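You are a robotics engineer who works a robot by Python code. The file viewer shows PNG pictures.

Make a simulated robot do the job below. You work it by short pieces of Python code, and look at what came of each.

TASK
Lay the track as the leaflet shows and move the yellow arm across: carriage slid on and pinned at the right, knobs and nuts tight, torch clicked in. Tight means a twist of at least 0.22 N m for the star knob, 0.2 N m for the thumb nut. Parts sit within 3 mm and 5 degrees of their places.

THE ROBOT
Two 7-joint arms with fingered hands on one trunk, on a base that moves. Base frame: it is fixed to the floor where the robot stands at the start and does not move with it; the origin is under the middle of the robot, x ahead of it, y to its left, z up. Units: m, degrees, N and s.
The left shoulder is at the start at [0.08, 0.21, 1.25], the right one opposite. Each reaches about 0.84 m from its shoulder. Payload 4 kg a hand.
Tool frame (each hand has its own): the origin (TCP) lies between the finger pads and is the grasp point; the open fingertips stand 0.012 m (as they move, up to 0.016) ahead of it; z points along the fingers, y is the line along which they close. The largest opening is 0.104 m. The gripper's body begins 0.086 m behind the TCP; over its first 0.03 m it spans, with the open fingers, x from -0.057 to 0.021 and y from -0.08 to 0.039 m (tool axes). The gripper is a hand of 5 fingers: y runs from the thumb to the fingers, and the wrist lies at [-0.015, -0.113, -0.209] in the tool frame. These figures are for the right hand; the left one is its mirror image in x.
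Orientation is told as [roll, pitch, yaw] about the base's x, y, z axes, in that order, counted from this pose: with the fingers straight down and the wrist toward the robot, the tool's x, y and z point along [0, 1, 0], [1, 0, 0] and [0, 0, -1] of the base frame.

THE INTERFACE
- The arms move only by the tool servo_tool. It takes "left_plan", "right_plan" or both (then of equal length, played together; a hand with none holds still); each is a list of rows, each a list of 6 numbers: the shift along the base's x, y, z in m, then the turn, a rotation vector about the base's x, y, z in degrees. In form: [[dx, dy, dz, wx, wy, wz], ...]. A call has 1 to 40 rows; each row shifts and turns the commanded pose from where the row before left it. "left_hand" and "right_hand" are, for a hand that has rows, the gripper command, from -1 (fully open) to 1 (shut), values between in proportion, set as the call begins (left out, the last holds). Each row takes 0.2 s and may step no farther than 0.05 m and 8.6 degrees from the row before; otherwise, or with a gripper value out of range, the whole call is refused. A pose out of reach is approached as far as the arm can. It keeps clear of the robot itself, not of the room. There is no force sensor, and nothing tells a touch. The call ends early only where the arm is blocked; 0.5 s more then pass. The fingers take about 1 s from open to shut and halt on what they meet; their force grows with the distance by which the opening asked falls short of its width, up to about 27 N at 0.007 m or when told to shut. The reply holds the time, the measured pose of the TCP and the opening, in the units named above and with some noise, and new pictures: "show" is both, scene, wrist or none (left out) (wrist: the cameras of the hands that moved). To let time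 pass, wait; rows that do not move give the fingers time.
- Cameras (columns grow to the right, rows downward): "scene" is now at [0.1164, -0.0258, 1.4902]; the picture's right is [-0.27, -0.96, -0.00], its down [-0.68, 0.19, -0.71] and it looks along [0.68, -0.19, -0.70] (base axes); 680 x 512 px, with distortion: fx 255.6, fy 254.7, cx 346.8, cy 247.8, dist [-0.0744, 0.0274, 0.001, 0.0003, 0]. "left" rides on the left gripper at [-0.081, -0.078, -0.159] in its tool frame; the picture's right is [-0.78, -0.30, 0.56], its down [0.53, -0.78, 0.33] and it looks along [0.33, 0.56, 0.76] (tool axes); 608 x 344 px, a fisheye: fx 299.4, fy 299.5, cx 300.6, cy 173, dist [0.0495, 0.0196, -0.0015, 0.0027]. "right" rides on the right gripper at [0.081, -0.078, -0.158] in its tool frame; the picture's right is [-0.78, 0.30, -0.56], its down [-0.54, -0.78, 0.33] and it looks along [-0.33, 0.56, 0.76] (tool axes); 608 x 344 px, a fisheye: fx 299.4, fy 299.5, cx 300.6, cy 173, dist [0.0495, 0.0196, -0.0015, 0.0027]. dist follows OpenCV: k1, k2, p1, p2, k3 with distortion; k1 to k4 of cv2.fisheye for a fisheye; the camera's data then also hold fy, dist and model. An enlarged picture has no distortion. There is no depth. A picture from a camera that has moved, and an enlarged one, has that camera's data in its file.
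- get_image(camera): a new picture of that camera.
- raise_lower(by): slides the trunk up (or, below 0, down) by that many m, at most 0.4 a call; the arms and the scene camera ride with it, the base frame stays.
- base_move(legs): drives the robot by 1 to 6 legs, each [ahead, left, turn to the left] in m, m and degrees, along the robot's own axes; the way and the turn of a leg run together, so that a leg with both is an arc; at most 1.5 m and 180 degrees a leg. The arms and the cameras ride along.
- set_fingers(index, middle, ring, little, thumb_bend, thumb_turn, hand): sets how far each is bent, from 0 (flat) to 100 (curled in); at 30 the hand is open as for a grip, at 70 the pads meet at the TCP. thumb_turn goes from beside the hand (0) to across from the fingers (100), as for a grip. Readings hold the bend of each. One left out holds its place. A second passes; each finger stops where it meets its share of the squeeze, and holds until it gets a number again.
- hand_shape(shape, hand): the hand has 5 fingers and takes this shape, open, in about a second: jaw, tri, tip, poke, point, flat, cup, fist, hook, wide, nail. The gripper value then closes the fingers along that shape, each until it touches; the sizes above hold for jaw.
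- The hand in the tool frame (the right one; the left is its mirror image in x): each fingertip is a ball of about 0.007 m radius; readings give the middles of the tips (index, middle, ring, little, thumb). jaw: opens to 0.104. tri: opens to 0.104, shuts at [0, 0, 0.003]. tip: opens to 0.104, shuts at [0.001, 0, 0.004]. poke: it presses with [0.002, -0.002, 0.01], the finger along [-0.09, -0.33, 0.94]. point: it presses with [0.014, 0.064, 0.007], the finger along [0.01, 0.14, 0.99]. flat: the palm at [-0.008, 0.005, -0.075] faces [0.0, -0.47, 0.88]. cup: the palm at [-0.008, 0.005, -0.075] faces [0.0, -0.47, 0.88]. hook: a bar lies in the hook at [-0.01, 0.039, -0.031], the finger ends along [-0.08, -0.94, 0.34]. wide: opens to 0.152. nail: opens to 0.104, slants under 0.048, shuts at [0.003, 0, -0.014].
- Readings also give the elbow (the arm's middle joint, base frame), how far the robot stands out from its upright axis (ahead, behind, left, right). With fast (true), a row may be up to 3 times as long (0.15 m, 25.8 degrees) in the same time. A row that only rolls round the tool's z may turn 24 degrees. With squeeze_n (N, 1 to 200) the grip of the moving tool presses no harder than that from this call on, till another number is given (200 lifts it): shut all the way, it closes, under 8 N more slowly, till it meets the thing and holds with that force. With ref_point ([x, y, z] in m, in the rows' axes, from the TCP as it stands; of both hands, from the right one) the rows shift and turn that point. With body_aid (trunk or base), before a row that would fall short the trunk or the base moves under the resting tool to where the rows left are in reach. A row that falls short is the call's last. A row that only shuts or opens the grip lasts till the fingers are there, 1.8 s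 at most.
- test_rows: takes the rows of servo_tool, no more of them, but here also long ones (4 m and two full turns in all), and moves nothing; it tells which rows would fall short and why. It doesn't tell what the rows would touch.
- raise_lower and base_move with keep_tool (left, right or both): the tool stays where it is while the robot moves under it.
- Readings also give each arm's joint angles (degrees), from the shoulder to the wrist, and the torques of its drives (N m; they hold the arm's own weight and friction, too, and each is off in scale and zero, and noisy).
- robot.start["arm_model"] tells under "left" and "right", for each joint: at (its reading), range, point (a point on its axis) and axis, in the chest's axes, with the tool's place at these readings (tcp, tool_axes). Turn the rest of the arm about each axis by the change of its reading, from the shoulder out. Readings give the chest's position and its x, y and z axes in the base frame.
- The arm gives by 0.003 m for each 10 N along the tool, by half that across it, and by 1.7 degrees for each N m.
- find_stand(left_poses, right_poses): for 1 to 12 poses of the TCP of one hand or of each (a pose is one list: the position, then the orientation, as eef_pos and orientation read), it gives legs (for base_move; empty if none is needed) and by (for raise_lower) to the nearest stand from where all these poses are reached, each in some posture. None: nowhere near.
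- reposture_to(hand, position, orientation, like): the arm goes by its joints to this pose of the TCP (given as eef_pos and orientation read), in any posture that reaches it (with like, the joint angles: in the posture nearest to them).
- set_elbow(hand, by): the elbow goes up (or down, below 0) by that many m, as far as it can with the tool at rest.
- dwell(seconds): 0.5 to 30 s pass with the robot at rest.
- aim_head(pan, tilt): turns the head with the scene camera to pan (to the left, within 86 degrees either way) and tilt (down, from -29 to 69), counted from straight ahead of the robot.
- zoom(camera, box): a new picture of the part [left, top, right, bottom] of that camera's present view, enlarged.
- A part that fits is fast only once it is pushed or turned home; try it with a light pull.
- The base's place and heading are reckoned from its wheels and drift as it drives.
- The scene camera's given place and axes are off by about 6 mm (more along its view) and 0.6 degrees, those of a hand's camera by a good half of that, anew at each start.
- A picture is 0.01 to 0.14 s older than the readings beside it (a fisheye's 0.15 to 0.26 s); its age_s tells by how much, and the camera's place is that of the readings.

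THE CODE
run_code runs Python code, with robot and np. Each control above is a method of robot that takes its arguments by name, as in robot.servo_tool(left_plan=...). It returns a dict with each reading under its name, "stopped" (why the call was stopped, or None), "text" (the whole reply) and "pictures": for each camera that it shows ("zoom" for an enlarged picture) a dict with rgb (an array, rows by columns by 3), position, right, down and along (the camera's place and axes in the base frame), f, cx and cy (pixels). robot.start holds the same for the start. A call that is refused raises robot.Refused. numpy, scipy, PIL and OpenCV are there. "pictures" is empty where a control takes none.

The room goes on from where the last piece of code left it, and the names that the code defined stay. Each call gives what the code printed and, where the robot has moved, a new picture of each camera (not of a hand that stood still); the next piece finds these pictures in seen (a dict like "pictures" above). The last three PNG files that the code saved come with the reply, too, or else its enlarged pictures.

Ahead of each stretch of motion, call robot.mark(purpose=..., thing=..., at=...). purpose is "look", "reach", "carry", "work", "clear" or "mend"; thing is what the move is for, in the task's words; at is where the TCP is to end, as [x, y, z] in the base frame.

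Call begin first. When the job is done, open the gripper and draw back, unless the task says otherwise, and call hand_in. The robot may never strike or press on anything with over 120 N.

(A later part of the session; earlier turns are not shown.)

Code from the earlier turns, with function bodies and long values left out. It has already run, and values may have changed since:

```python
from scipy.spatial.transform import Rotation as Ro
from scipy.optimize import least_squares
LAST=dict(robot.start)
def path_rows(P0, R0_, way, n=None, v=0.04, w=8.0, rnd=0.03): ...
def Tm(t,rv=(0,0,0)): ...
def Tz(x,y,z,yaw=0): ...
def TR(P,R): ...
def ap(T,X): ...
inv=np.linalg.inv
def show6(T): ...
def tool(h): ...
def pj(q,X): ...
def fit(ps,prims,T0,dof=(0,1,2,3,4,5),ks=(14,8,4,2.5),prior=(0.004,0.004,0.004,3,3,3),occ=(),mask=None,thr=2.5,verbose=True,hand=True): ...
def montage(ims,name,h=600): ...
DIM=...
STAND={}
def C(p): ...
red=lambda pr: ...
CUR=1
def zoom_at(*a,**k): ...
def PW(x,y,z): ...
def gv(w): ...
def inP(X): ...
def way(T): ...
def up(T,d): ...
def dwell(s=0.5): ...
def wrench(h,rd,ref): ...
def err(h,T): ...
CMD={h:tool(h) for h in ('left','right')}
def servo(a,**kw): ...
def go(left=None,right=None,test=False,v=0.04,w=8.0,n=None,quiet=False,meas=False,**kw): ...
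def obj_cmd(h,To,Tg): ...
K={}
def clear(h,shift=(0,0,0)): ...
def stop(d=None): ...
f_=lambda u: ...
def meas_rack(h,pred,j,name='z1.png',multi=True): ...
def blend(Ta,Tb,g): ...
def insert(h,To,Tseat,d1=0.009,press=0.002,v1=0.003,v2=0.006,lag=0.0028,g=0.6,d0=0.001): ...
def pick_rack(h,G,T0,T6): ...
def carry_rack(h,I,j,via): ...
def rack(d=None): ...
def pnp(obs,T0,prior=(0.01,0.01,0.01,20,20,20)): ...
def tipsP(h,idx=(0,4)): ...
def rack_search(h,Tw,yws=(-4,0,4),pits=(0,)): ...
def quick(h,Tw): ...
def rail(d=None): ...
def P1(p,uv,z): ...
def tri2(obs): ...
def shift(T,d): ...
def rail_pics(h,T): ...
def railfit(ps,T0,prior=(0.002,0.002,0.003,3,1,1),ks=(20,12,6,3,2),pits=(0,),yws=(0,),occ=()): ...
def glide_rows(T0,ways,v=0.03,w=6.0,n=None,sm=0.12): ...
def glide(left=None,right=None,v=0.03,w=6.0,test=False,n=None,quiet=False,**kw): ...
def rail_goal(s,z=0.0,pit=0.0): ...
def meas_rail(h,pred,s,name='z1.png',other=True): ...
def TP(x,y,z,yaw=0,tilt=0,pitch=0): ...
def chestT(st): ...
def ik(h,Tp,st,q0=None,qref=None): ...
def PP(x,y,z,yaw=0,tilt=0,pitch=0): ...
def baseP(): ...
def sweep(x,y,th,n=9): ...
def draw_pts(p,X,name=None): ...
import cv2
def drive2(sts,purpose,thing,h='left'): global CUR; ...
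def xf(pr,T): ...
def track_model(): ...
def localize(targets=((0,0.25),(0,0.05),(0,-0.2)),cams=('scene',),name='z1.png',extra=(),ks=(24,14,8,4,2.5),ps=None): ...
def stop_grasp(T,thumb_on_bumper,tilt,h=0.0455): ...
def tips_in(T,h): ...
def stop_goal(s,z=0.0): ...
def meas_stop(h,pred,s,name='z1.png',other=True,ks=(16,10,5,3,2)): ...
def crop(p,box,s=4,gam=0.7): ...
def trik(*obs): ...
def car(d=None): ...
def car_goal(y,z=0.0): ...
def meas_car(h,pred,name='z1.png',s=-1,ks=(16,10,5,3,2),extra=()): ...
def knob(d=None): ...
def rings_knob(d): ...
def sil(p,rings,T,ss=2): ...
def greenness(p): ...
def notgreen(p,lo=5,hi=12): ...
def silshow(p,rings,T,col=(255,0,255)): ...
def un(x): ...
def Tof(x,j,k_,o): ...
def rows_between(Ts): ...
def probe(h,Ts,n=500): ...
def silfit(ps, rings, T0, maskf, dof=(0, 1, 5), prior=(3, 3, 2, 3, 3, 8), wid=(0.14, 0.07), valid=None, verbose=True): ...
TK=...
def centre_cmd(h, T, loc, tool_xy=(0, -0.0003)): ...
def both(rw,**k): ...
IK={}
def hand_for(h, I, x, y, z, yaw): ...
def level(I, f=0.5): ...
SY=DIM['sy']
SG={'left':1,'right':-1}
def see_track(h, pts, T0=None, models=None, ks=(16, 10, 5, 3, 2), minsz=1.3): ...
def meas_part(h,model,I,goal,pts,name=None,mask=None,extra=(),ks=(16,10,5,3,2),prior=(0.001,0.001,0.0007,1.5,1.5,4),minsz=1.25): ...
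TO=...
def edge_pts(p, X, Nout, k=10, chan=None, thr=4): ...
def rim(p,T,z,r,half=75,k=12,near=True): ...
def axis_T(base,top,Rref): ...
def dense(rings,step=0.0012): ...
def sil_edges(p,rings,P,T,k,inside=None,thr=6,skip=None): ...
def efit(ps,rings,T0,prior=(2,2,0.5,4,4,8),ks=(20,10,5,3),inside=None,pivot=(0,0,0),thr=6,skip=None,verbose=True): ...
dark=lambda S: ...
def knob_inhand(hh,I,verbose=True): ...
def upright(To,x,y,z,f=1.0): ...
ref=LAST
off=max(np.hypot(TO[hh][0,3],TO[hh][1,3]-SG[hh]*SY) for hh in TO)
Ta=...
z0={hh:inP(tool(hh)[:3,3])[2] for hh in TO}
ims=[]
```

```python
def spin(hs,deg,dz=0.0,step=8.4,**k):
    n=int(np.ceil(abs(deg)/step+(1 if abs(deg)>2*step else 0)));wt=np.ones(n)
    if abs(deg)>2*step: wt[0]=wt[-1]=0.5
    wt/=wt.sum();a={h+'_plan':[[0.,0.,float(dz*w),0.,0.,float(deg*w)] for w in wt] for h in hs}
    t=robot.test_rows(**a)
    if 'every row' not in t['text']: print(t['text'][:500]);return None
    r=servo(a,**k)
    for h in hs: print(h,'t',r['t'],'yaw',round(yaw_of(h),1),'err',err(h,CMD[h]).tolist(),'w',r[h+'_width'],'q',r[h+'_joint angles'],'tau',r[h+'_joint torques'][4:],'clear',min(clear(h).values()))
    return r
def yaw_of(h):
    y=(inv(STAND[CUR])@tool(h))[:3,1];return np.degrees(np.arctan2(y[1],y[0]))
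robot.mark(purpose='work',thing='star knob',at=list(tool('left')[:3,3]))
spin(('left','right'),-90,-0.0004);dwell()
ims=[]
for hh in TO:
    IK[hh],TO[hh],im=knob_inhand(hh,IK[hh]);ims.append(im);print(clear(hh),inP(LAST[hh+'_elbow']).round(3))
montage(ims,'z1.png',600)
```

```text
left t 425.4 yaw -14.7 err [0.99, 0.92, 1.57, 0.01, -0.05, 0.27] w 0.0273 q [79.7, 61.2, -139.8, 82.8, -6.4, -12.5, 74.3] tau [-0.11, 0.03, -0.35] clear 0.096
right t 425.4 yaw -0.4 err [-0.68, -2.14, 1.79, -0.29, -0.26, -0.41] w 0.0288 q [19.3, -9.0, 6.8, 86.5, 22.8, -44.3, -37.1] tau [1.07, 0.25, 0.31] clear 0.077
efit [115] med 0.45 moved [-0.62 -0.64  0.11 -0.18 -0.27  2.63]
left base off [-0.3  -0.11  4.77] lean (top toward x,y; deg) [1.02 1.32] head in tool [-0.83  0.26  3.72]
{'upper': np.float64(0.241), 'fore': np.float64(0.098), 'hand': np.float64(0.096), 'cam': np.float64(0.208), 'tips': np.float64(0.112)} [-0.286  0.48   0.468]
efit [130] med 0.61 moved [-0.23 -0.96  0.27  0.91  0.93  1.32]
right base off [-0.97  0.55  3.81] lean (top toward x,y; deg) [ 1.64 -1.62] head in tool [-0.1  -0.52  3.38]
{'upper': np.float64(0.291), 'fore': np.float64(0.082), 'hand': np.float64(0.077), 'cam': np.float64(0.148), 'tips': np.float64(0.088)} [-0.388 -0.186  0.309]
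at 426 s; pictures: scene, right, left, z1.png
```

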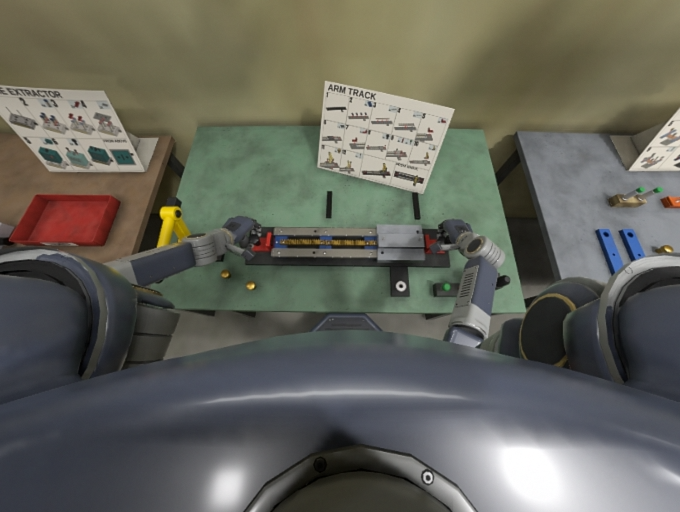

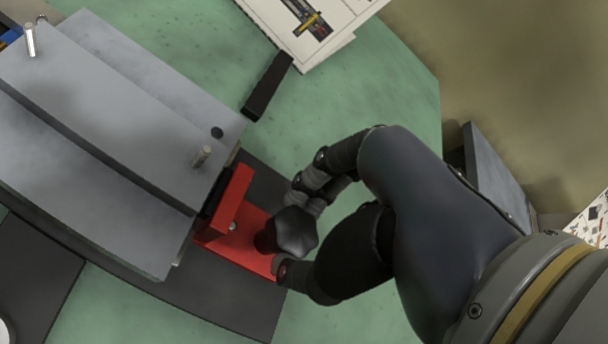

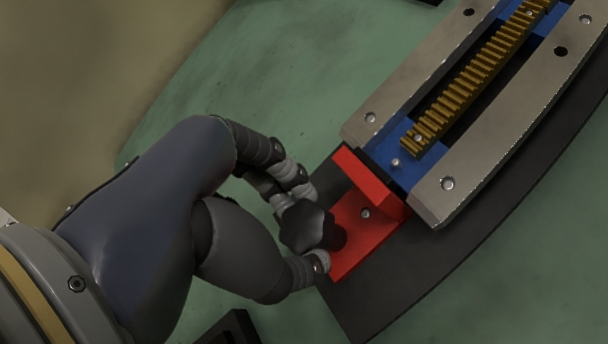

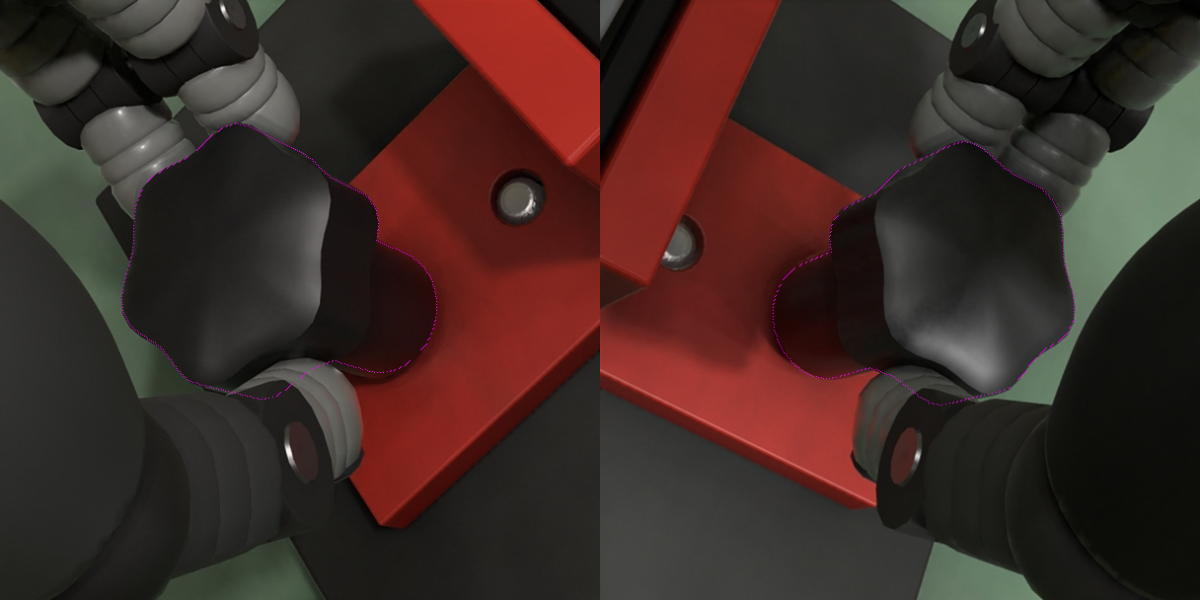

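```python
spin(('left','right'),-90,-0.0005);dwell()
ims=[]
for hh in TO:
    IK[hh],TO[hh],im=knob_inhand(hh,IK[hh]);ims.append(im);print(clear(hh),inP(LAST[hh+'_elbow']).round(3),inP(tool(hh)[:3,3]))
montage(ims,'z1.png',600)
```

```text
left t 428.7 yaw -104.7 err [0.04, 0.59, 1.17, -0.23, -0.28, 0.28] w 0.0275 q [52.5, 62.3, -127.0, 44.1, -42.8, 64.4, 48.4] tau [-0.68, 1.11, -0.08] clear 0.026
right t 428.7 yaw -90.1 err [-3.22, -1.22, 2.39, -0.16, 0.39, -0.11] w 0.0276 q [19.7, 6.4, -27.2, 73.2, -34.7, -86.1, 102.0] tau [0.31, 0.82, 0.22] clear 0.085
efit [93] med 0.92 moved [ 1.29 -0.34  0.01  2.06  1.24 -3.31]
left base off [-0.98  2.11  4.93] lean (top toward x,y; deg) [ 1.77 -3.29] head in tool [0.47 0.58 3.77]
{'upper': np.float64(0.226), 'fore': np.float64(0.027), 'hand': np.float64(0.027), 'cam': np.float64(0.051), 'tips': np.float64(0.113)} [-0.172  0.436  0.471] [-0.0016  0.3053  0.0536]
efit [142] med 0.86 moved [ 0.54  0.89  0.21  0.25  3.3  -4.23]
right base off [1.54 2.58 5.37] lean (top toward x,y; deg) [-3.49 -4.39] head in tool [0.38 0.4  3.19]
{'upper': np.float64(0.219), 'fore': np.float64(0.171), 'hand': np.float64(0.092), 'cam': np.float64(0.247), 'tips': np.float64(0.085)} [-0.312 -0.226  0.301] [-0.0027 -0.3051  0.0546]
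at 429 s; pictures: scene, right, left, z1.png
```

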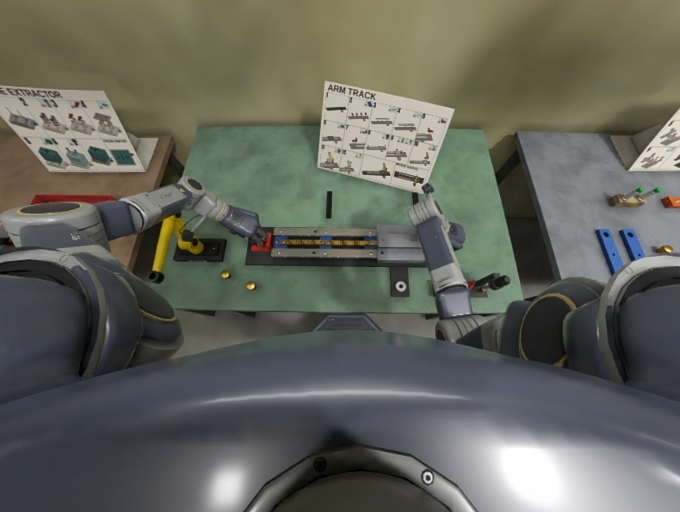

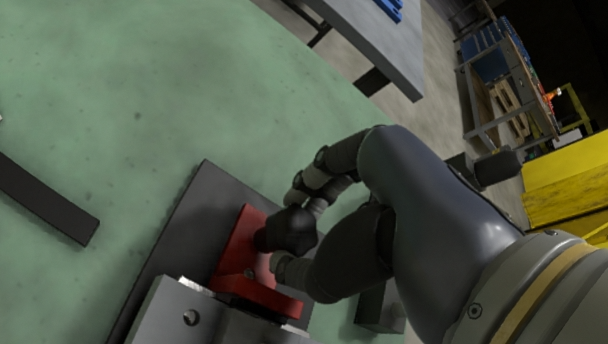

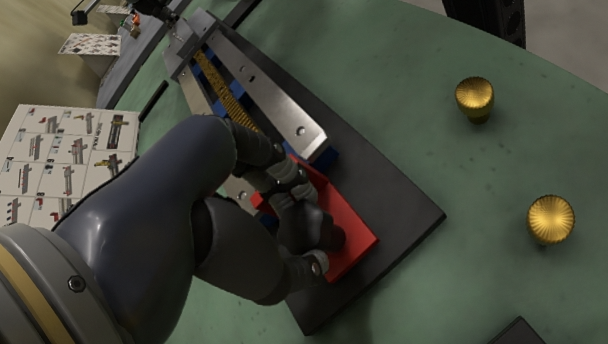

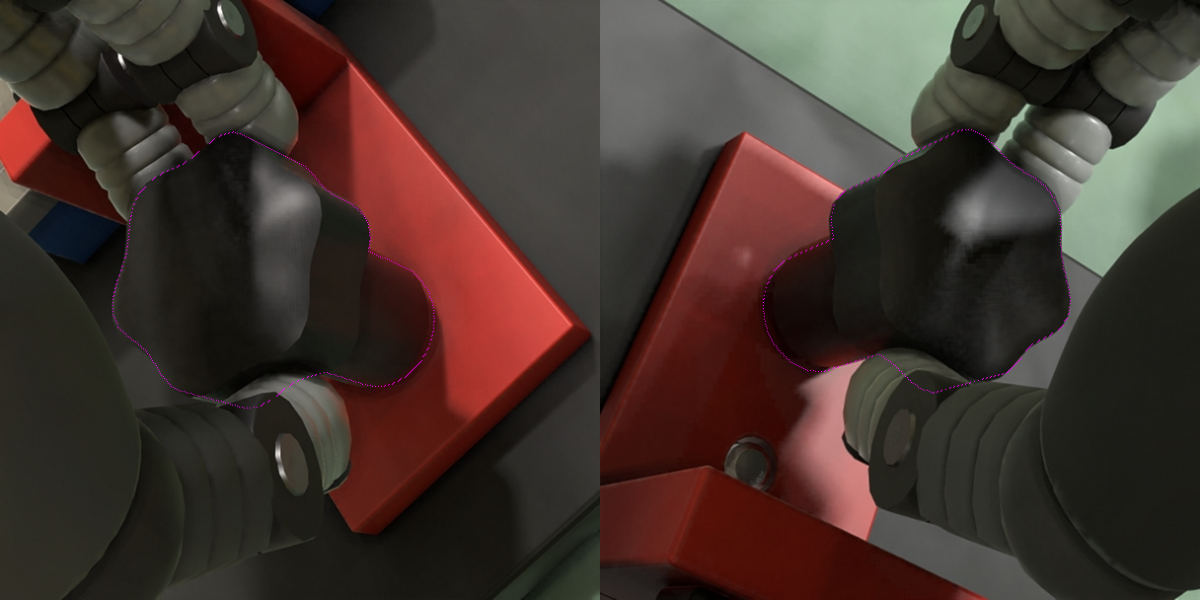

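```python
def rewind(hs,cen,deg,lift=0.012,op=0.048,step=18):
    # open, rise while levelling, roll back about the tool's own axis
    r=servo({h+'_plan':[[0.]*6] for h in hs},**{h+'_hand':gv(op) for h in hs});a={}
    for h in hs:
        y=(inv(STAND[CUR])@CMD[h])[:3,1];y=np.degrees(np.arctan2(y[1],y[0]));z=inP(CMD[h][:3,3])[2]
        T=TP(cen[h][0],cen[h][1],z+lift,y);rw=path_rows(*way(CMD[h]),[way(T)],n=2,v=0.02)
        n=int(np.ceil(abs(deg)/step))+1;wt=np.ones(n);wt[0]=wt[-1]=0.5;wt/=wt.sum();ax=-T[:3,2]
        a[h+'_plan']=rw+[[0.,0.,0.]+[float(x) for x in ax*deg*w] for w in wt]
    t=robot.test_rows(**a)
    if 'every row' not in t['text']: print(t['text'][:500]);return None
    r=servo(a)
    for h in hs: print(h,'t',r['t'],'yaw',round(yaw_of(h),1),'err',err(h,CMD[h]).tolist(),'q',r[h+'_joint angles'],'clear',min(clear(h).values()))
    return r
def knob_on(hh,yaw0=None,z0=0.011):
    s=SG[hh];p=zoom_at(hh,PW(0,s*SY,0.03),minsz=1.3);Tw=STAND[CUR]@Tz(0,s*SY,z0)
    Ts=fit([p],stop(),STAND[CUR]@stop_goal(s),mask=red,ks=(24,14,8,4,2),prior=(0.003,0.003,0.002,0.3,0.3,1),occ=[(Tw,[('occ',(-0.017,-0.017,0),(0.017,0.017,0.044))])],verbose=False)
    B=TR(Ts[:3,3],STAND[CUR][:3,:3]);best=None;R_=rings_knob(DIM);P=dense(R_)
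    for y in ((0,20,40) if yaw0 is None else (yaw0,)):
        T=efit([p],R_,B@Tz(0,0,z0-0.0004,y),inside=dark,prior=(0.15,0.15,3,0.1,0.1,15),verbose=False)
        X,E,V=sil_edges(p,R_,P,T,3,dark);sc_=np.exp(-0.5*(((pj(C(p),ap(T,X))-E)*V).sum(1)/0.8)**2).sum()
        if best is None or sc_>best[0]: best=(sc_,T)
    T=best[1];e=show6(inv(B)@T);print(hh,'gap over the stop %.2f mm, lobe angle %.1f, xy'%(e[2]-DIM['tb']*1000,e[5]%60),e[:2],'score',round(best[0]))
    return T,silshow(p,R_,T)
CEN={hh:(0,SG[hh]*SY) for hh in SG}
rewind(('left','right'),CEN,180);dwell();ims=[]
for hh in SG: TK[hh],im=knob_on(hh);ims.append(im);print(tips_in(TK[hh],hh).tolist(),(ap(inv(tool(hh)),ap(TK[hh],[0,0,0.037]))*1000).round(1))
montage(ims,'z1.png',600)
```

```text
left t 433.9 yaw 75.2 err [-0.19, 1.14, -0.23, -0.0, 0.0, 0.17] q [68.0, 33.5, -110.9, 81.6, -1.5, -86.6, 116.9] clear 0.102
right t 433.9 yaw 90.1 err [-0.82, -0.68, -0.11, -0.0, 0.1, 0.09] q [27.8, 22.7, 6.8, 55.9, 27.8, -99.5, -124.2] clear 0.052
left gap over the stop 2.62 mm, lobe angle 44.3, xy [0.44, 0.36] score 78
[[33.0, 9.6, 46.5], [23.3, 24.2, 45.5], [-26.2, -14.0, 47.6]] [-0.7 -2.2 13.2]
right gap over the stop 3.47 mm, lobe angle 56.5, xy [0.3, -0.46] score 49
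[[-10.7, 30.3, 46.5], [6.9, 31.3, 46.2], [3.0, -32.9, 48.2]] [ 0.2  0.4 13.7]
at 434 s; pictures: scene, right, left, z1.png
```

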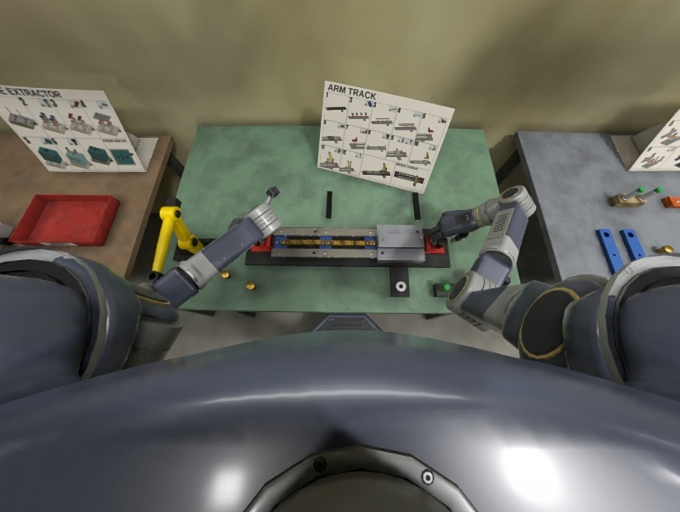

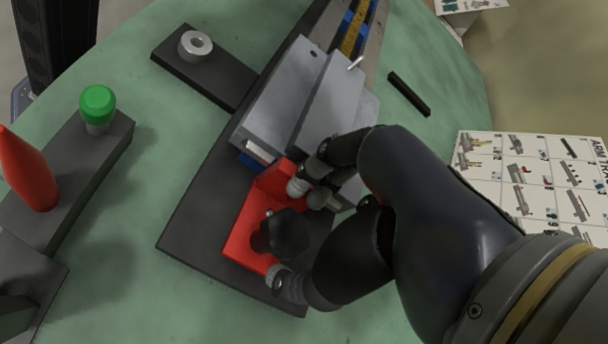

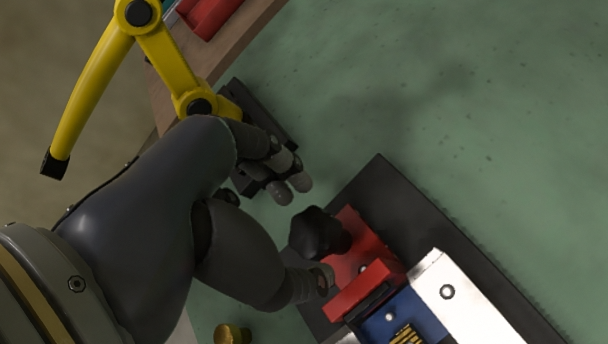

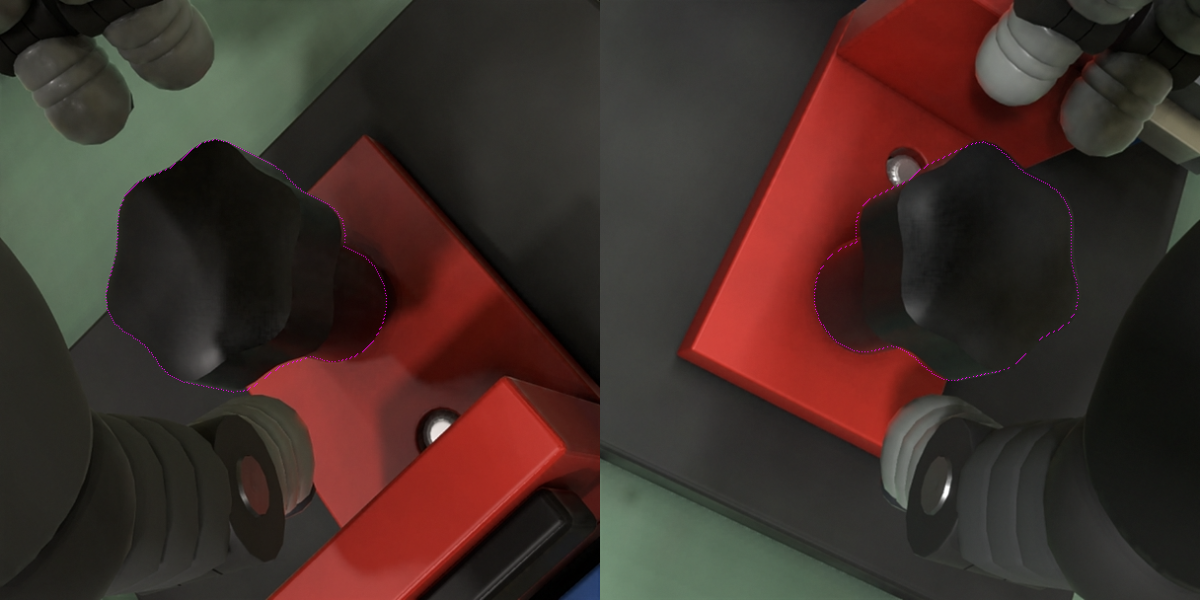

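```python
def regrip(hs,TKs,loc=0.038,sq=14):
    Gs={h:centre_cmd(h,TKs[h],[0,0,loc]) for h in hs}
    go(**Gs,v=0.007,quiet=True)
    r=servo({h+'_plan':[[0.]*6] for h in hs},**{h+'_hand':1 for h in hs},squeeze_n=sq)
    print('gripped',[(r[h+'_width'],err(h,CMD[h])[:3].tolist()) for h in hs])
def stroke_end(hs,rings=None):
    for hh in hs:
        Tw=tool(hh)@IK[hh];p=zoom_at(hh,ap(Tw,[0,0,0.025]),minsz=1.25)
        T=efit([p],rings_knob(DIM),Tw,pivot=(0,0,0.037),inside=dark,prior=(2,2,0.5,3,3,15),verbose=False)
        print(hh,'in-hand turn',show6(inv(Tw)@T)[5],(np.array(LAST[hh+'_fingertips'])[[0,1,4]]*1000).round(1).tolist())
HS=('left','right')
regrip(HS,TK)
for hh in HS: IK[hh]=inv(tool(hh))@TK[hh]
spin(HS,-180,-0.0012);dwell();stroke_end(HS)
rewind(HS,CEN,180);dwell();ims=[]
for hh in SG: TK[hh],im=knob_on(hh);ims.append(im)
montage(ims,'z1.png',600)
```

```text
gripped [(0.0299, [-0.37, 2.0, -0.79]), (0.0285, [0.33, 0.33, 1.18])]
left t 441.9 yaw -105.3 err [-2.3, 2.07, 0.61, 0.04, -0.22, -0.33] w 0.0281 q [53.0, 63.0, -126.6, 46.6, -46.1, 62.8, 51.3] tau [0.61, -0.13, -0.45] clear 0.034
right t 441.9 yaw -90.3 err [-1.32, -2.25, 0.88, -0.3, -0.1, -0.31] w 0.0264 q [18.3, 5.7, -24.5, 74.3, -34.7, -85.1, 101.3] tau [0.65, 0.16, 0.18] clear 0.085
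left in-hand turn -2.32 [[-8.7, 20.4, 4.3], [8.0, 20.8, 3.8], [0.3, -22.5, 2.7]]
right in-hand turn -1.53 [[9.7, 19.5, 3.9], [-10.7, 19.0, 3.2], [0.1, -22.7, 3.0]]
left t 447.5 yaw 75.2 err [0.27, 1.94, -0.89, -0.12, -0.07, 0.17] q [68.8, 32.5, -110.2, 81.7, -2.7, -86.6, 115.7] clear 0.101
right t 447.5 yaw 89.8 err [-1.65, 0.51, 0.28, -0.0, -0.1, -0.21] q [26.6, 22.4, 8.8, 56.6, 27.3, -99.8, -124.3] clear 0.053
left gap over the stop 2.31 mm, lobe angle 43.3, xy [0.55, 0.28] score 72
right gap over the stop 2.78 mm, lobe angle 55.4, xy [0.29, -0.51] score 53
at 448 s; pictures: scene, z1.png
```

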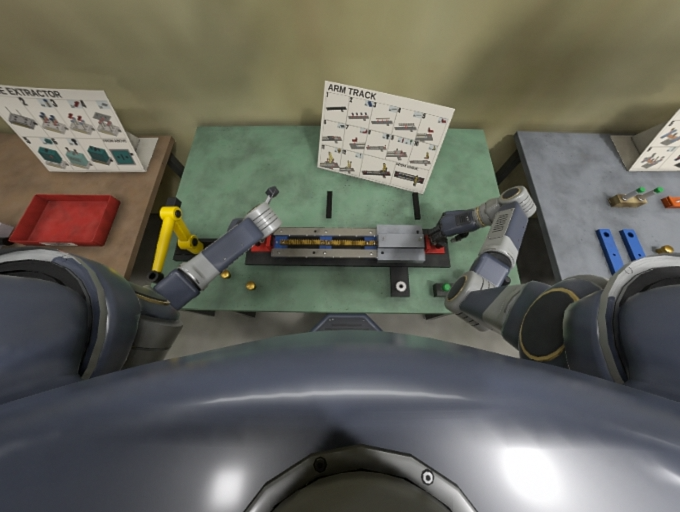

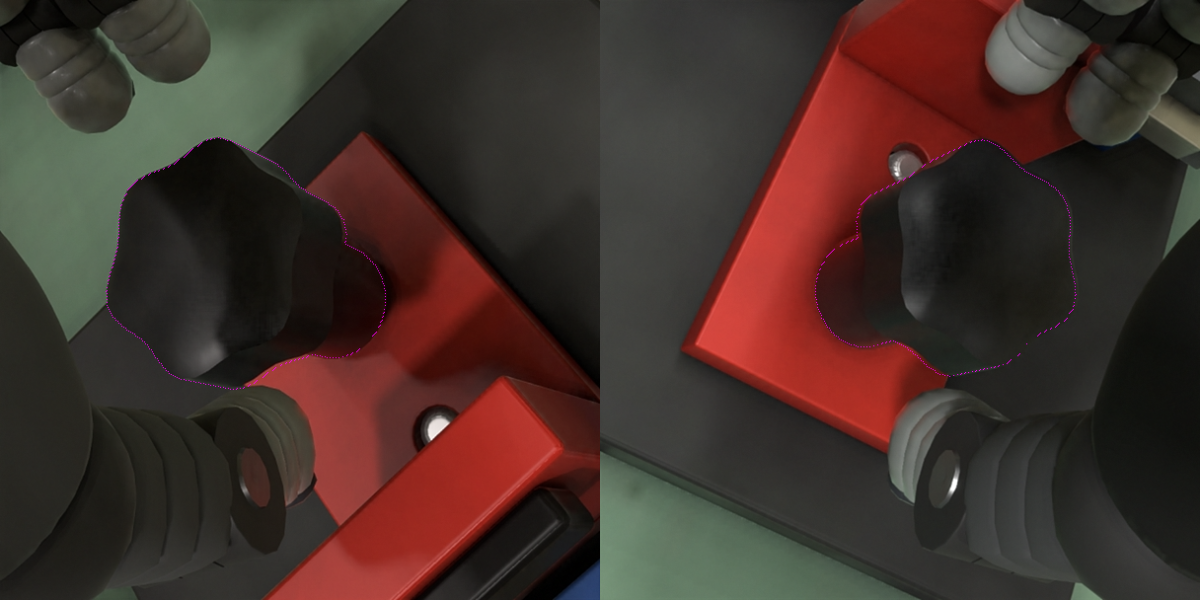

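```python
def roll(h,deg,step=18):
    n=int(np.ceil(abs(deg)/step));ax=-CMD[h][:3,2];return [[0.,0.,0.]+[float(x) for x in ax*deg/n]]*n
t=robot.test_rows(left_plan=roll('left',60)+[[0,0,-0.01,0,0,0]]+[[0,0,0,0,0,-8.0]]*30);print(t['text'][:200])
t=robot.test_rows(right_plan=[[0,0,-0.01,0,0,0]]+[[0,0,0,0,0,-8.0]]*30);print(t['text'][:200])
servo({'left_plan':roll('left',60)});dwell();print(LAST['left_joint angles'],clear('left'),err('left',CMD['left']))
TK['left'],im=knob_on('left')
regrip(HS,TK)
for hh in HS: IK[hh]=inv(tool(hh))@TK[hh]
spin(HS,-240,-0.001);dwell();stroke_end(HS)
rewind(HS,CEN,240);dwell();ims=[]
for hh in SG: TK[hh],im=knob_on(hh);ims.append(im)
montage(ims,'z1.png',500)
```

```text
every row is in reach
left fingertips at the last pose, as now bent (base frame): [[0.775, -0.255, 0.912], [0.789, -0.266, 0.911], [0.825, -0.243, 0.972], [0.834, -0.248, 0.978], [0.818, -0.208, 0.913
every row is in reach
right fingertips at the last pose, as now bent (base frame): [[0.571, -0.826, 0.912], [0.568, -0.81, 0.912], [0.602, -0.786, 0.971], [0.601, -0.775, 0.978], [0.632, -0.806, 0.913
[35.0, 32.3, -65.5, 57.0, 13.4, -107.0, 152.3] {'upper': np.float64(0.181), 'fore': np.float64(0.186), 'hand': np.float64(0.111), 'cam': np.float64(0.148), 'tips': np.float64(0.106)} [-0.1   1.49 -0.59  0.07  0.07 -0.03]
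left gap over the stop 4.59 mm, lobe angle 43.0, xy [0.34, 0.08] score 61
gripped [(0.0299, [0.3, -0.11, -0.31]), (0.0259, [-0.77, 0.64, 0.22])]
left t 458.3 yaw -105.1 err [-0.82, 1.61, 0.19, -0.29, 0.08, -0.13] w 0.0284 q [52.3, 63.3, -128.3, 45.9, -43.5, 62.5, 50.0] tau [-0.18, 0.94, -0.06] clear 0.031
right t 458.3 yaw -150.3 err [-1.89, -1.33, 0.42, 0.17, 0.1, -0.31] w 0.0264 q [8.7, 26.7, -9.4, 48.4, -14.3, -106.7, 148.7] tau [0.1, -0.28, 0.14] clear 0.079
left in-hand turn -1.82 [[-9.2, 20.1, 3.6], [8.9, 20.8, 3.9], [0.4, -22.7, 2.9]]
right in-hand turn -0.03 [[8.8, 20.3, 3.8], [-8.5, 19.9, 3.8], [0.1, -22.4, 3.5]]
left t 465.7 yaw 134.9 err [-0.86, 1.23, -0.41, 0.14, 0.0, -0.13] q [35.5, 32.6, -66.7, 57.0, 14.1, -106.7, 152.6] clear 0.106
right t 465.7 yaw 89.7 err [-0.13, 0.41, 1.32, -0.0, -0.1, -0.31] q [25.9, 22.5, 9.9, 56.5, 26.8, -99.8, -124.4] clear 0.054
left gap over the stop 2.87 mm, lobe angle 42.1, xy [0.24, 0.3] score 68
right gap over the stop 1.69 mm, lobe angle 55.8, xy [0.23, -0.43] score 46
at 466 s; pictures: scene, left, z1.png
```

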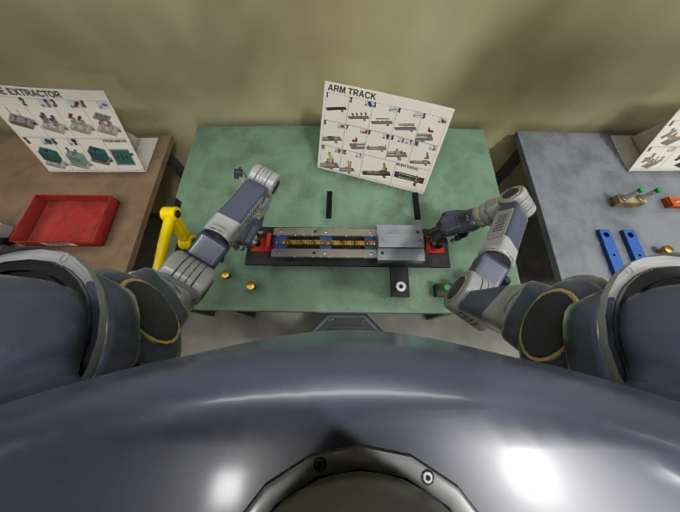

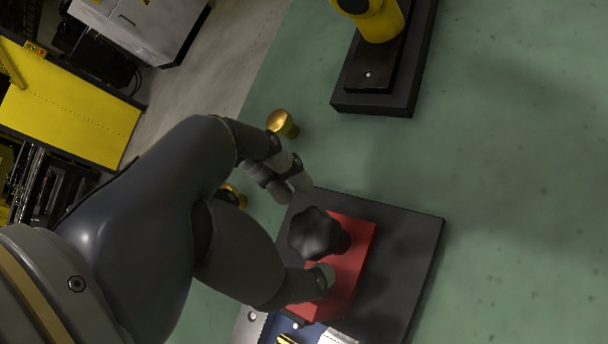

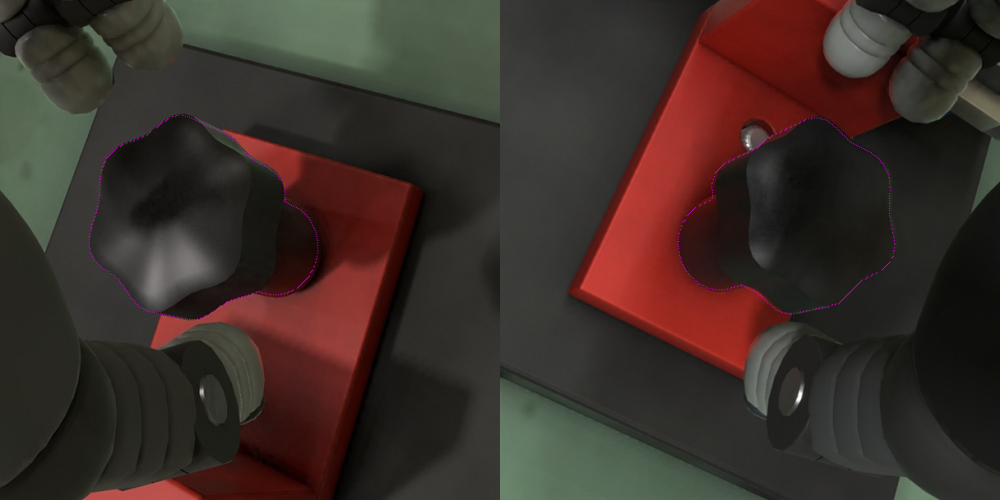

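```python
regrip(HS,TK)
for hh in HS: IK[hh]=inv(tool(hh))@TK[hh]
spin(HS,-240,-0.001);dwell();stroke_end(HS)
ims=[zoom_at(hh,ap(tool(hh)@IK[hh],[0,0,0.02]),minsz=1.25)['rgb'] for hh in HS];montage(ims,'z1.png',500)
```

```text
gripped [(0.0272, [-1.06, 1.66, 0.75]), (0.0271, [-1.19, 0.2, 1.62])]
left t 476.0 yaw -105.2 err [-0.77, 1.13, 1.45, -0.12, -0.07, -0.23] w 0.0271 q [52.9, 63.3, -127.6, 47.0, -44.9, 62.2, 50.8] tau [-0.07, 1.49, 0.0] clear 0.034
right t 476.0 yaw -150.4 err [0.25, 1.23, 1.52, 0.02, 0.36, -0.41] w 0.0265 q [8.1, 26.8, -8.6, 48.4, -14.8, -107.0, 148.6] tau [0.3, -0.6, 0.05] clear 0.082
left in-hand turn 0.22 [[-9.3, 19.0, 3.0], [9.0, 19.9, 4.2], [-0.5, -23.4, 2.5]]
right in-hand turn -2.88 [[9.2, 20.5, 4.6], [-9.1, 20.0, 4.2], [0.8, -22.3, 3.4]]
at 477 s; pictures: scene, right, left, z1.png
```

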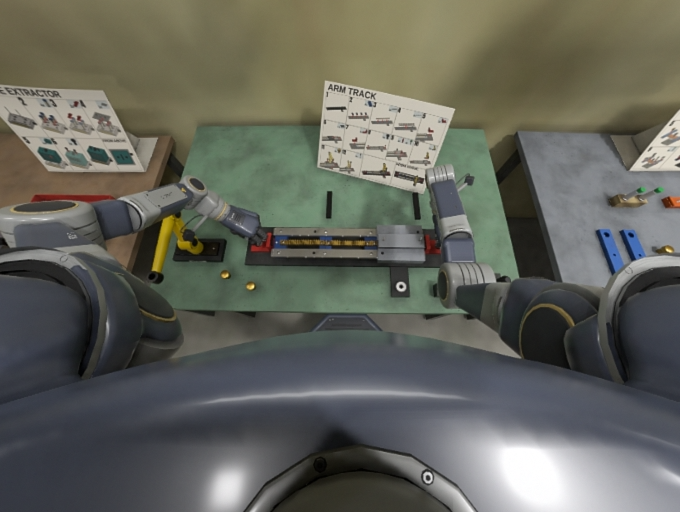

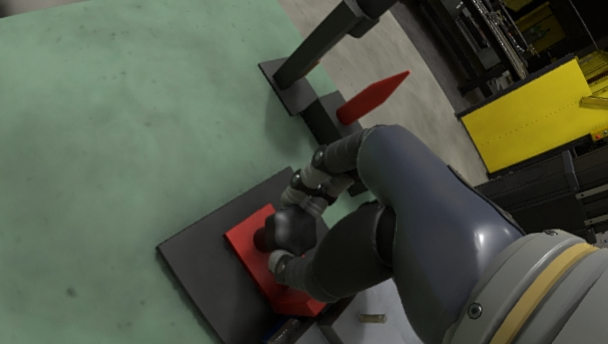

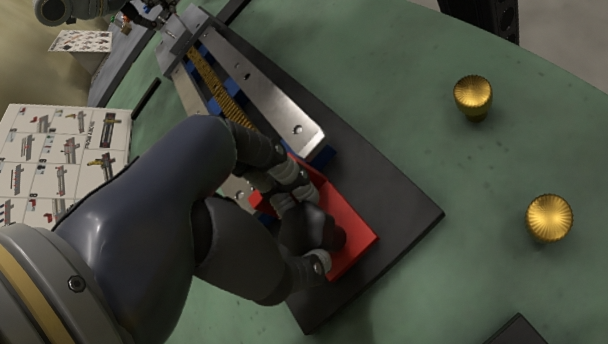

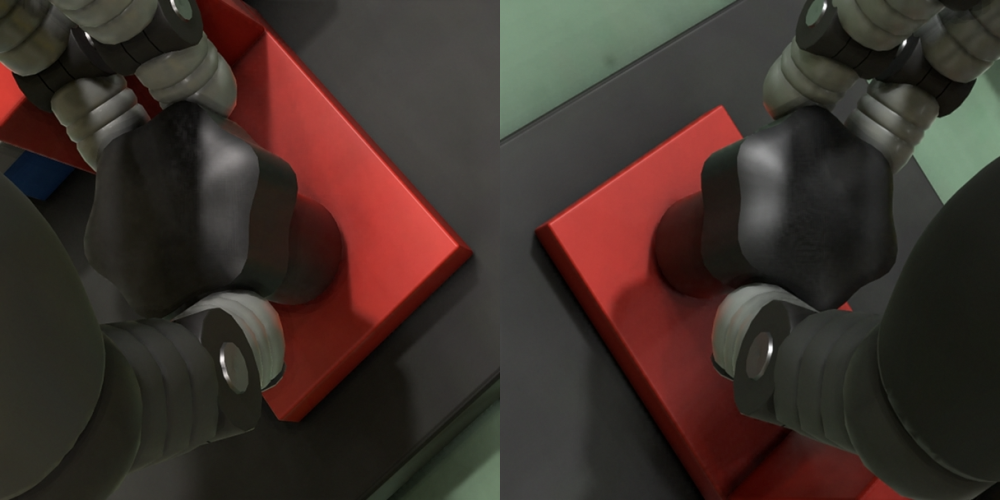

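```python
rewind(HS,CEN,240);dwell();ims=[]
for hh in SG: TK[hh],im=knob_on(hh,z0=0.009);ims.append(im)
K['holder_r12']=zoom_at('right',PW(-0.147,-0.33,0.04),minsz=1.6);K['pin_r12']=zoom_at('right',PW(-0.146,-0.305,0.04));K['bush_r12']=zoom_at('right',PW(-0.137,-0.172,0.01));K['ptr_r12']=zoom_at('right',PW(-0.148,-0.363,0.06),minsz=1.2)
K['arm_l12']=zoom_at('left',PW(-0.025,0.46,0.02),minsz=1.3);K['nut_l12']=zoom_at('left',PW(-0.1,0.395,0.01))
montage(ims,'z1.png',500)
```

```text
left t 483.2 yaw 134.8 err [0.66, 1.75, 1.35, 0.14, 0.14, -0.23] q [35.1, 32.8, -66.5, 56.7, 14.3, -106.8, 152.5] clear 0.106
right t 483.2 yaw 89.5 err [-1.49, 0.04, 1.52, 0.1, -0.3, -0.51] q [25.2, 22.4, 11.3, 56.8, 26.3, -100.0, -124.7] clear 0.052
left gap over the stop 1.99 mm, lobe angle 42.3, xy [0.22, 0.23] score 67
right gap over the stop 0.87 mm, lobe angle 53.3, xy [0.14, -0.38] score 42
at 484 s; pictures: scene, right, left, z1.png
```

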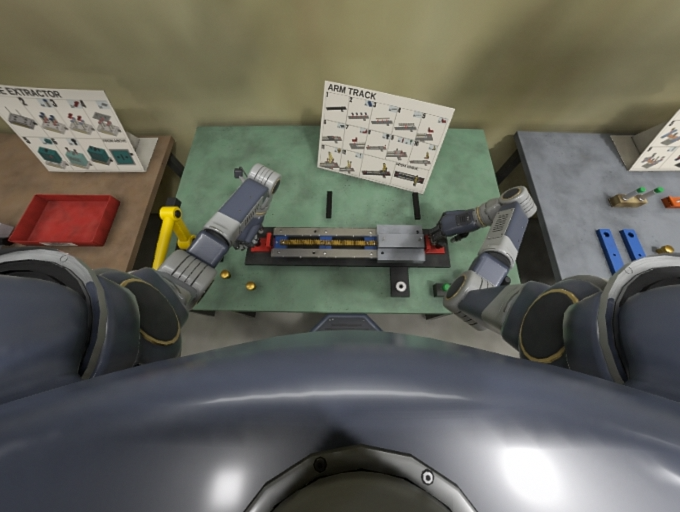

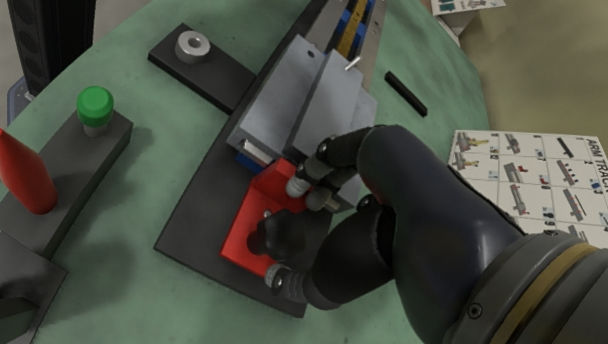

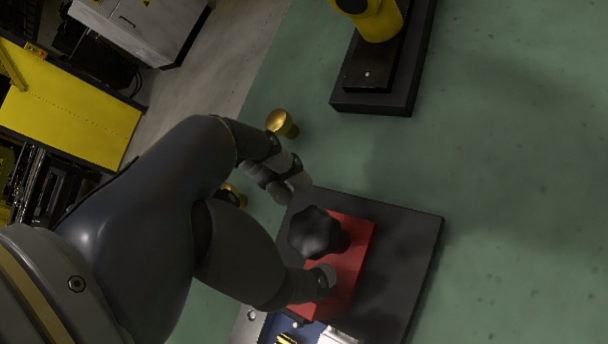

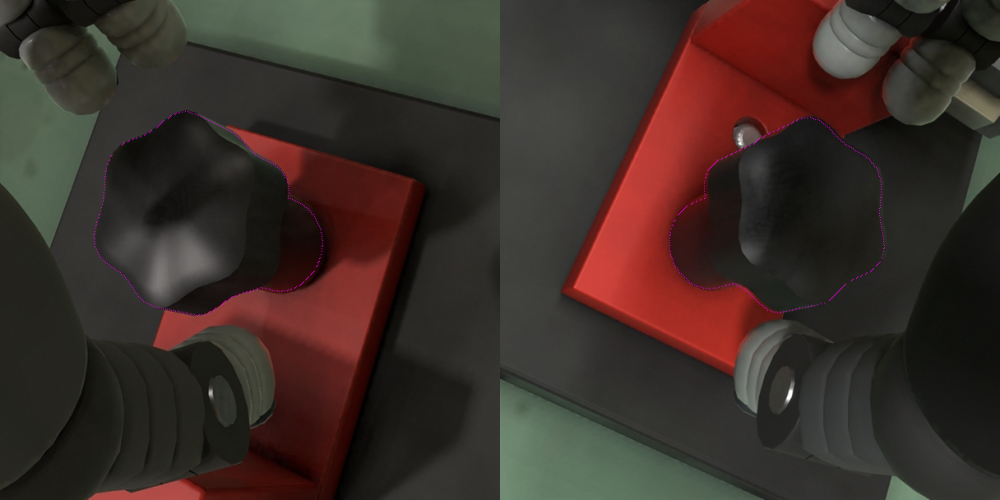

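```python
def knob_lag(hh,rings=None,inside=None,piv=0.037):
    R_=rings or rings_knob(DIM);P=dense(R_);Tw=tool(hh)@IK[hh];p=zoom_at(hh,ap(Tw,[0,0,0.025]),minsz=1.25);best=None
    for y in(0,20,40):
        T=efit([p],R_,Tw@Tz(0,0,0,y),pivot=(0,0,piv),inside=dark,prior=(2,2,0.5,2,2,15),ks=(20,10,4),verbose=False)
        X,E,V=sil_edges(p,R_,P,T,3,dark);sc_=np.exp(-0.5*(((pj(C(p),ap(T,X))-E)*V).sum(1)/0.8)**2).sum()
        if best is None or sc_>best[0]: best=(sc_,T)
    a=(show6(inv(Tw)@best[1])[5]+8)%60-8
    print('   ',hh,'lag %.1f'%a,'score',round(best[0]),(np.array(LAST[hh+'_fingertips'])[[0,1,4],:2]*1000).round(1).tolist());return a,silshow(p,R_,best[1])
def tighten(hs,total,seg=48,thr=9):
    act=list(hs);done={};ims={};turned=0
    while act and turned<total-1:
        n=6;a={h+'_plan':[[0.,0.,-seg/360*0.00125/n,0.,0.,-seg/n]]*n for h in act};r=servo(a);turned+=seg
        for h in list(act):
            print(h,'yaw',round(yaw_of(h)),'tau',r[h+'_joint torques'][4:],'err',err(h,CMD[h]).tolist())
            lag,ims[h]=knob_lag(h)
            if lag>thr: act.remove(h);done[h]=lag
    montage(list(ims.values()),'z1.png',500);return done
regrip(HS,TK,sq=22)
for hh in HS: IK[hh]=inv(tool(hh))@TK[hh]
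done=tighten(HS,240);print(done)
```

```text
gripped [(0.0231, [-0.25, 2.25, 0.23]), (0.0244, [-0.71, -0.12, 2.72])]
left yaw 87 tau [-0.08, -0.7, -0.43] err [1.16, 3.37, 0.4, 0.2, -0.01, -0.33]
    left lag 0.2 score 64 [[-8.2, 17.4], [9.5, 19.4], [0.1, -24.1]]
right yaw 42 tau [1.3, -0.26, 0.23] err [-0.41, 1.15, 2.28, 0.35, -0.09, -0.41]
    right lag -0.4 score 73 [[10.1, 19.3], [-8.8, 19.3], [-0.2, -23.3]]
left yaw 39 tau [0.13, -0.38, -0.48] err [0.96, 0.87, 0.67, 0.33, -0.25, -0.23]
    left lag 0.2 score 84 [[-8.2, 17.4], [9.5, 19.4], [0.1, -24.1]]
right yaw -6 tau [0.73, 0.38, 0.28] err [-0.06, 0.74, 2.25, -0.13, -0.29, -0.41]
    right lag -0.5 score 89 [[10.1, 19.3], [-8.8, 19.3], [-0.9, -22.5]]
left yaw -9 tau [0.17, 0.26, -0.33] err [1.39, -0.36, 1.33, -0.03, -0.2, -0.23]
    left lag -4.2 score 85 [[-10.4, 17.2], [8.8, 19.8], [1.4, -22.9]]
right yaw -54 tau [0.53, 0.22, 0.18] err [0.31, -0.61, 2.22, -0.32, -0.24, -0.21]
    right lag -4.4 score 74 [[7.6, 20.1], [-8.8, 19.3], [0.4, -23.1]]
left yaw -57 tau [-0.51, 1.12, -0.21] err [-1.02, -0.13, 1.2, -0.42, -0.27, -0.33]
    left lag -2.5 score 51 [[-9.4, 18.7], [10.3, 19.3], [0.3, -22.3]]
right yaw -102 tau [0.28, -0.04, 0.18] err [0.03, -1.03, 2.28, -0.47, 0.2, -0.41]
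    right lag -2.6 score 70 [[7.6, 20.1], [-8.8, 19.3], [0.4, -23.1]]
left yaw -105 tau [-0.27, 1.21, -0.13] err [-0.25, -0.82, 0.57, -0.32, -0.02, -0.23]
    left lag 9.9 score 56 [[-8.7, 15.9], [10.3, 18.8], [-1.0, -23.8]]
right yaw -151 tau [0.83, -0.25, 0.07] err [-0.83, -1.0, 3.75, -0.05, 0.09, -0.61]
    right lag -2.5 score 80 [[7.6, 20.1], [-8.8, 19.3], [0.4, -23.1]]
{'left': 9.920000000000002}
at 494 s; pictures: scene, right, left, z1.png
```

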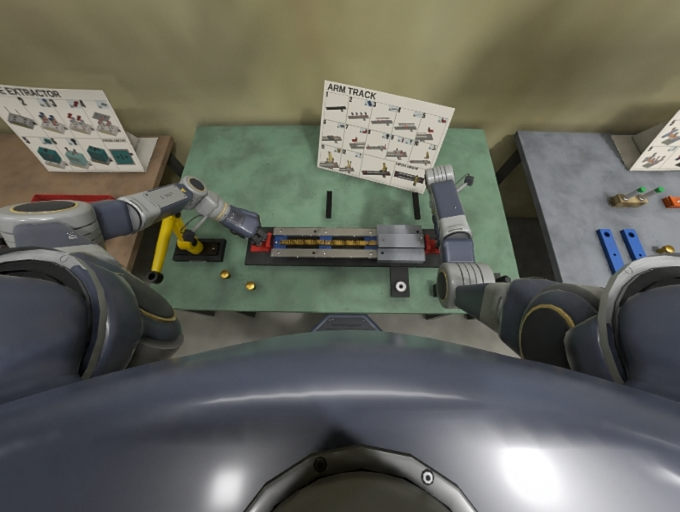

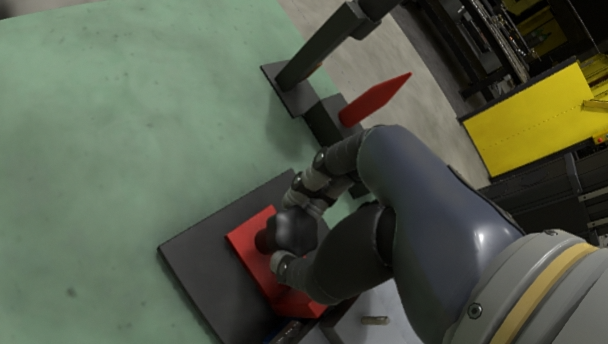

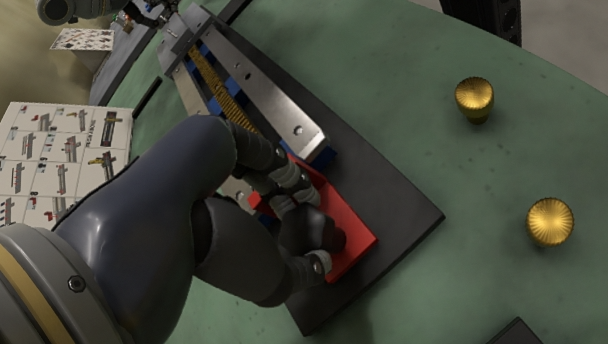

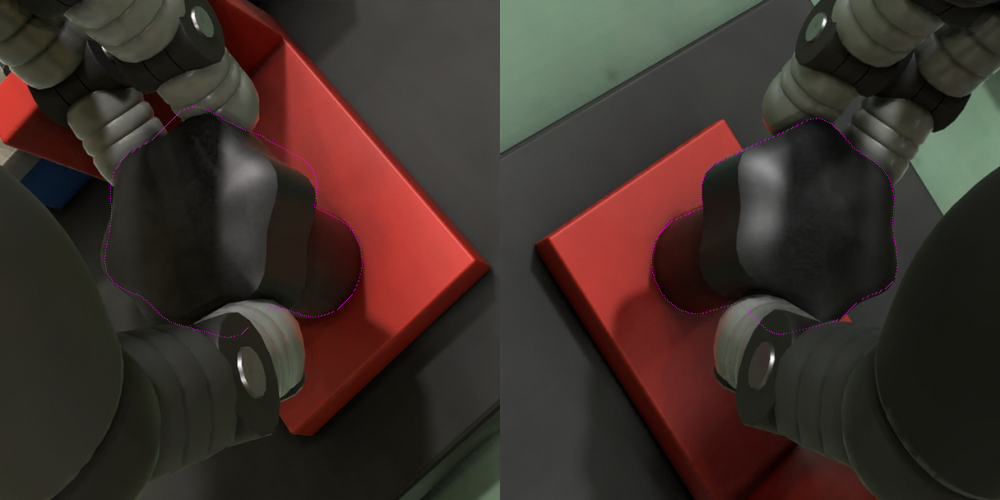

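```python
rewind(HS,CEN,240);dwell();ims=[]
for hh in SG: TK[hh],im=knob_on(hh,z0=0.0085);ims.append(im)
montage(ims,'z1.png',500)
```

```text
left t 501.0 yaw 134.8 err [1.55, 1.0, 2.67, -0.0, 0.29, -0.23] q [35.2, 33.0, -66.8, 56.5, 14.7, -106.7, 152.5] clear 0.106
right t 501.0 yaw 89.7 err [-1.11, 0.17, 3.35, 0.3, -0.2, -0.31] q [24.7, 22.7, 12.3, 56.1, 25.8, -99.9, -125.3] clear 0.052
left gap over the stop 1.99 mm, lobe angle 41.6, xy [0.36, 0.08] score 56
right gap over the stop -0.25 mm, lobe angle 51.5, xy [0.12, -0.32] score 45
at 502 s; pictures: scene, right, left, z1.png
```

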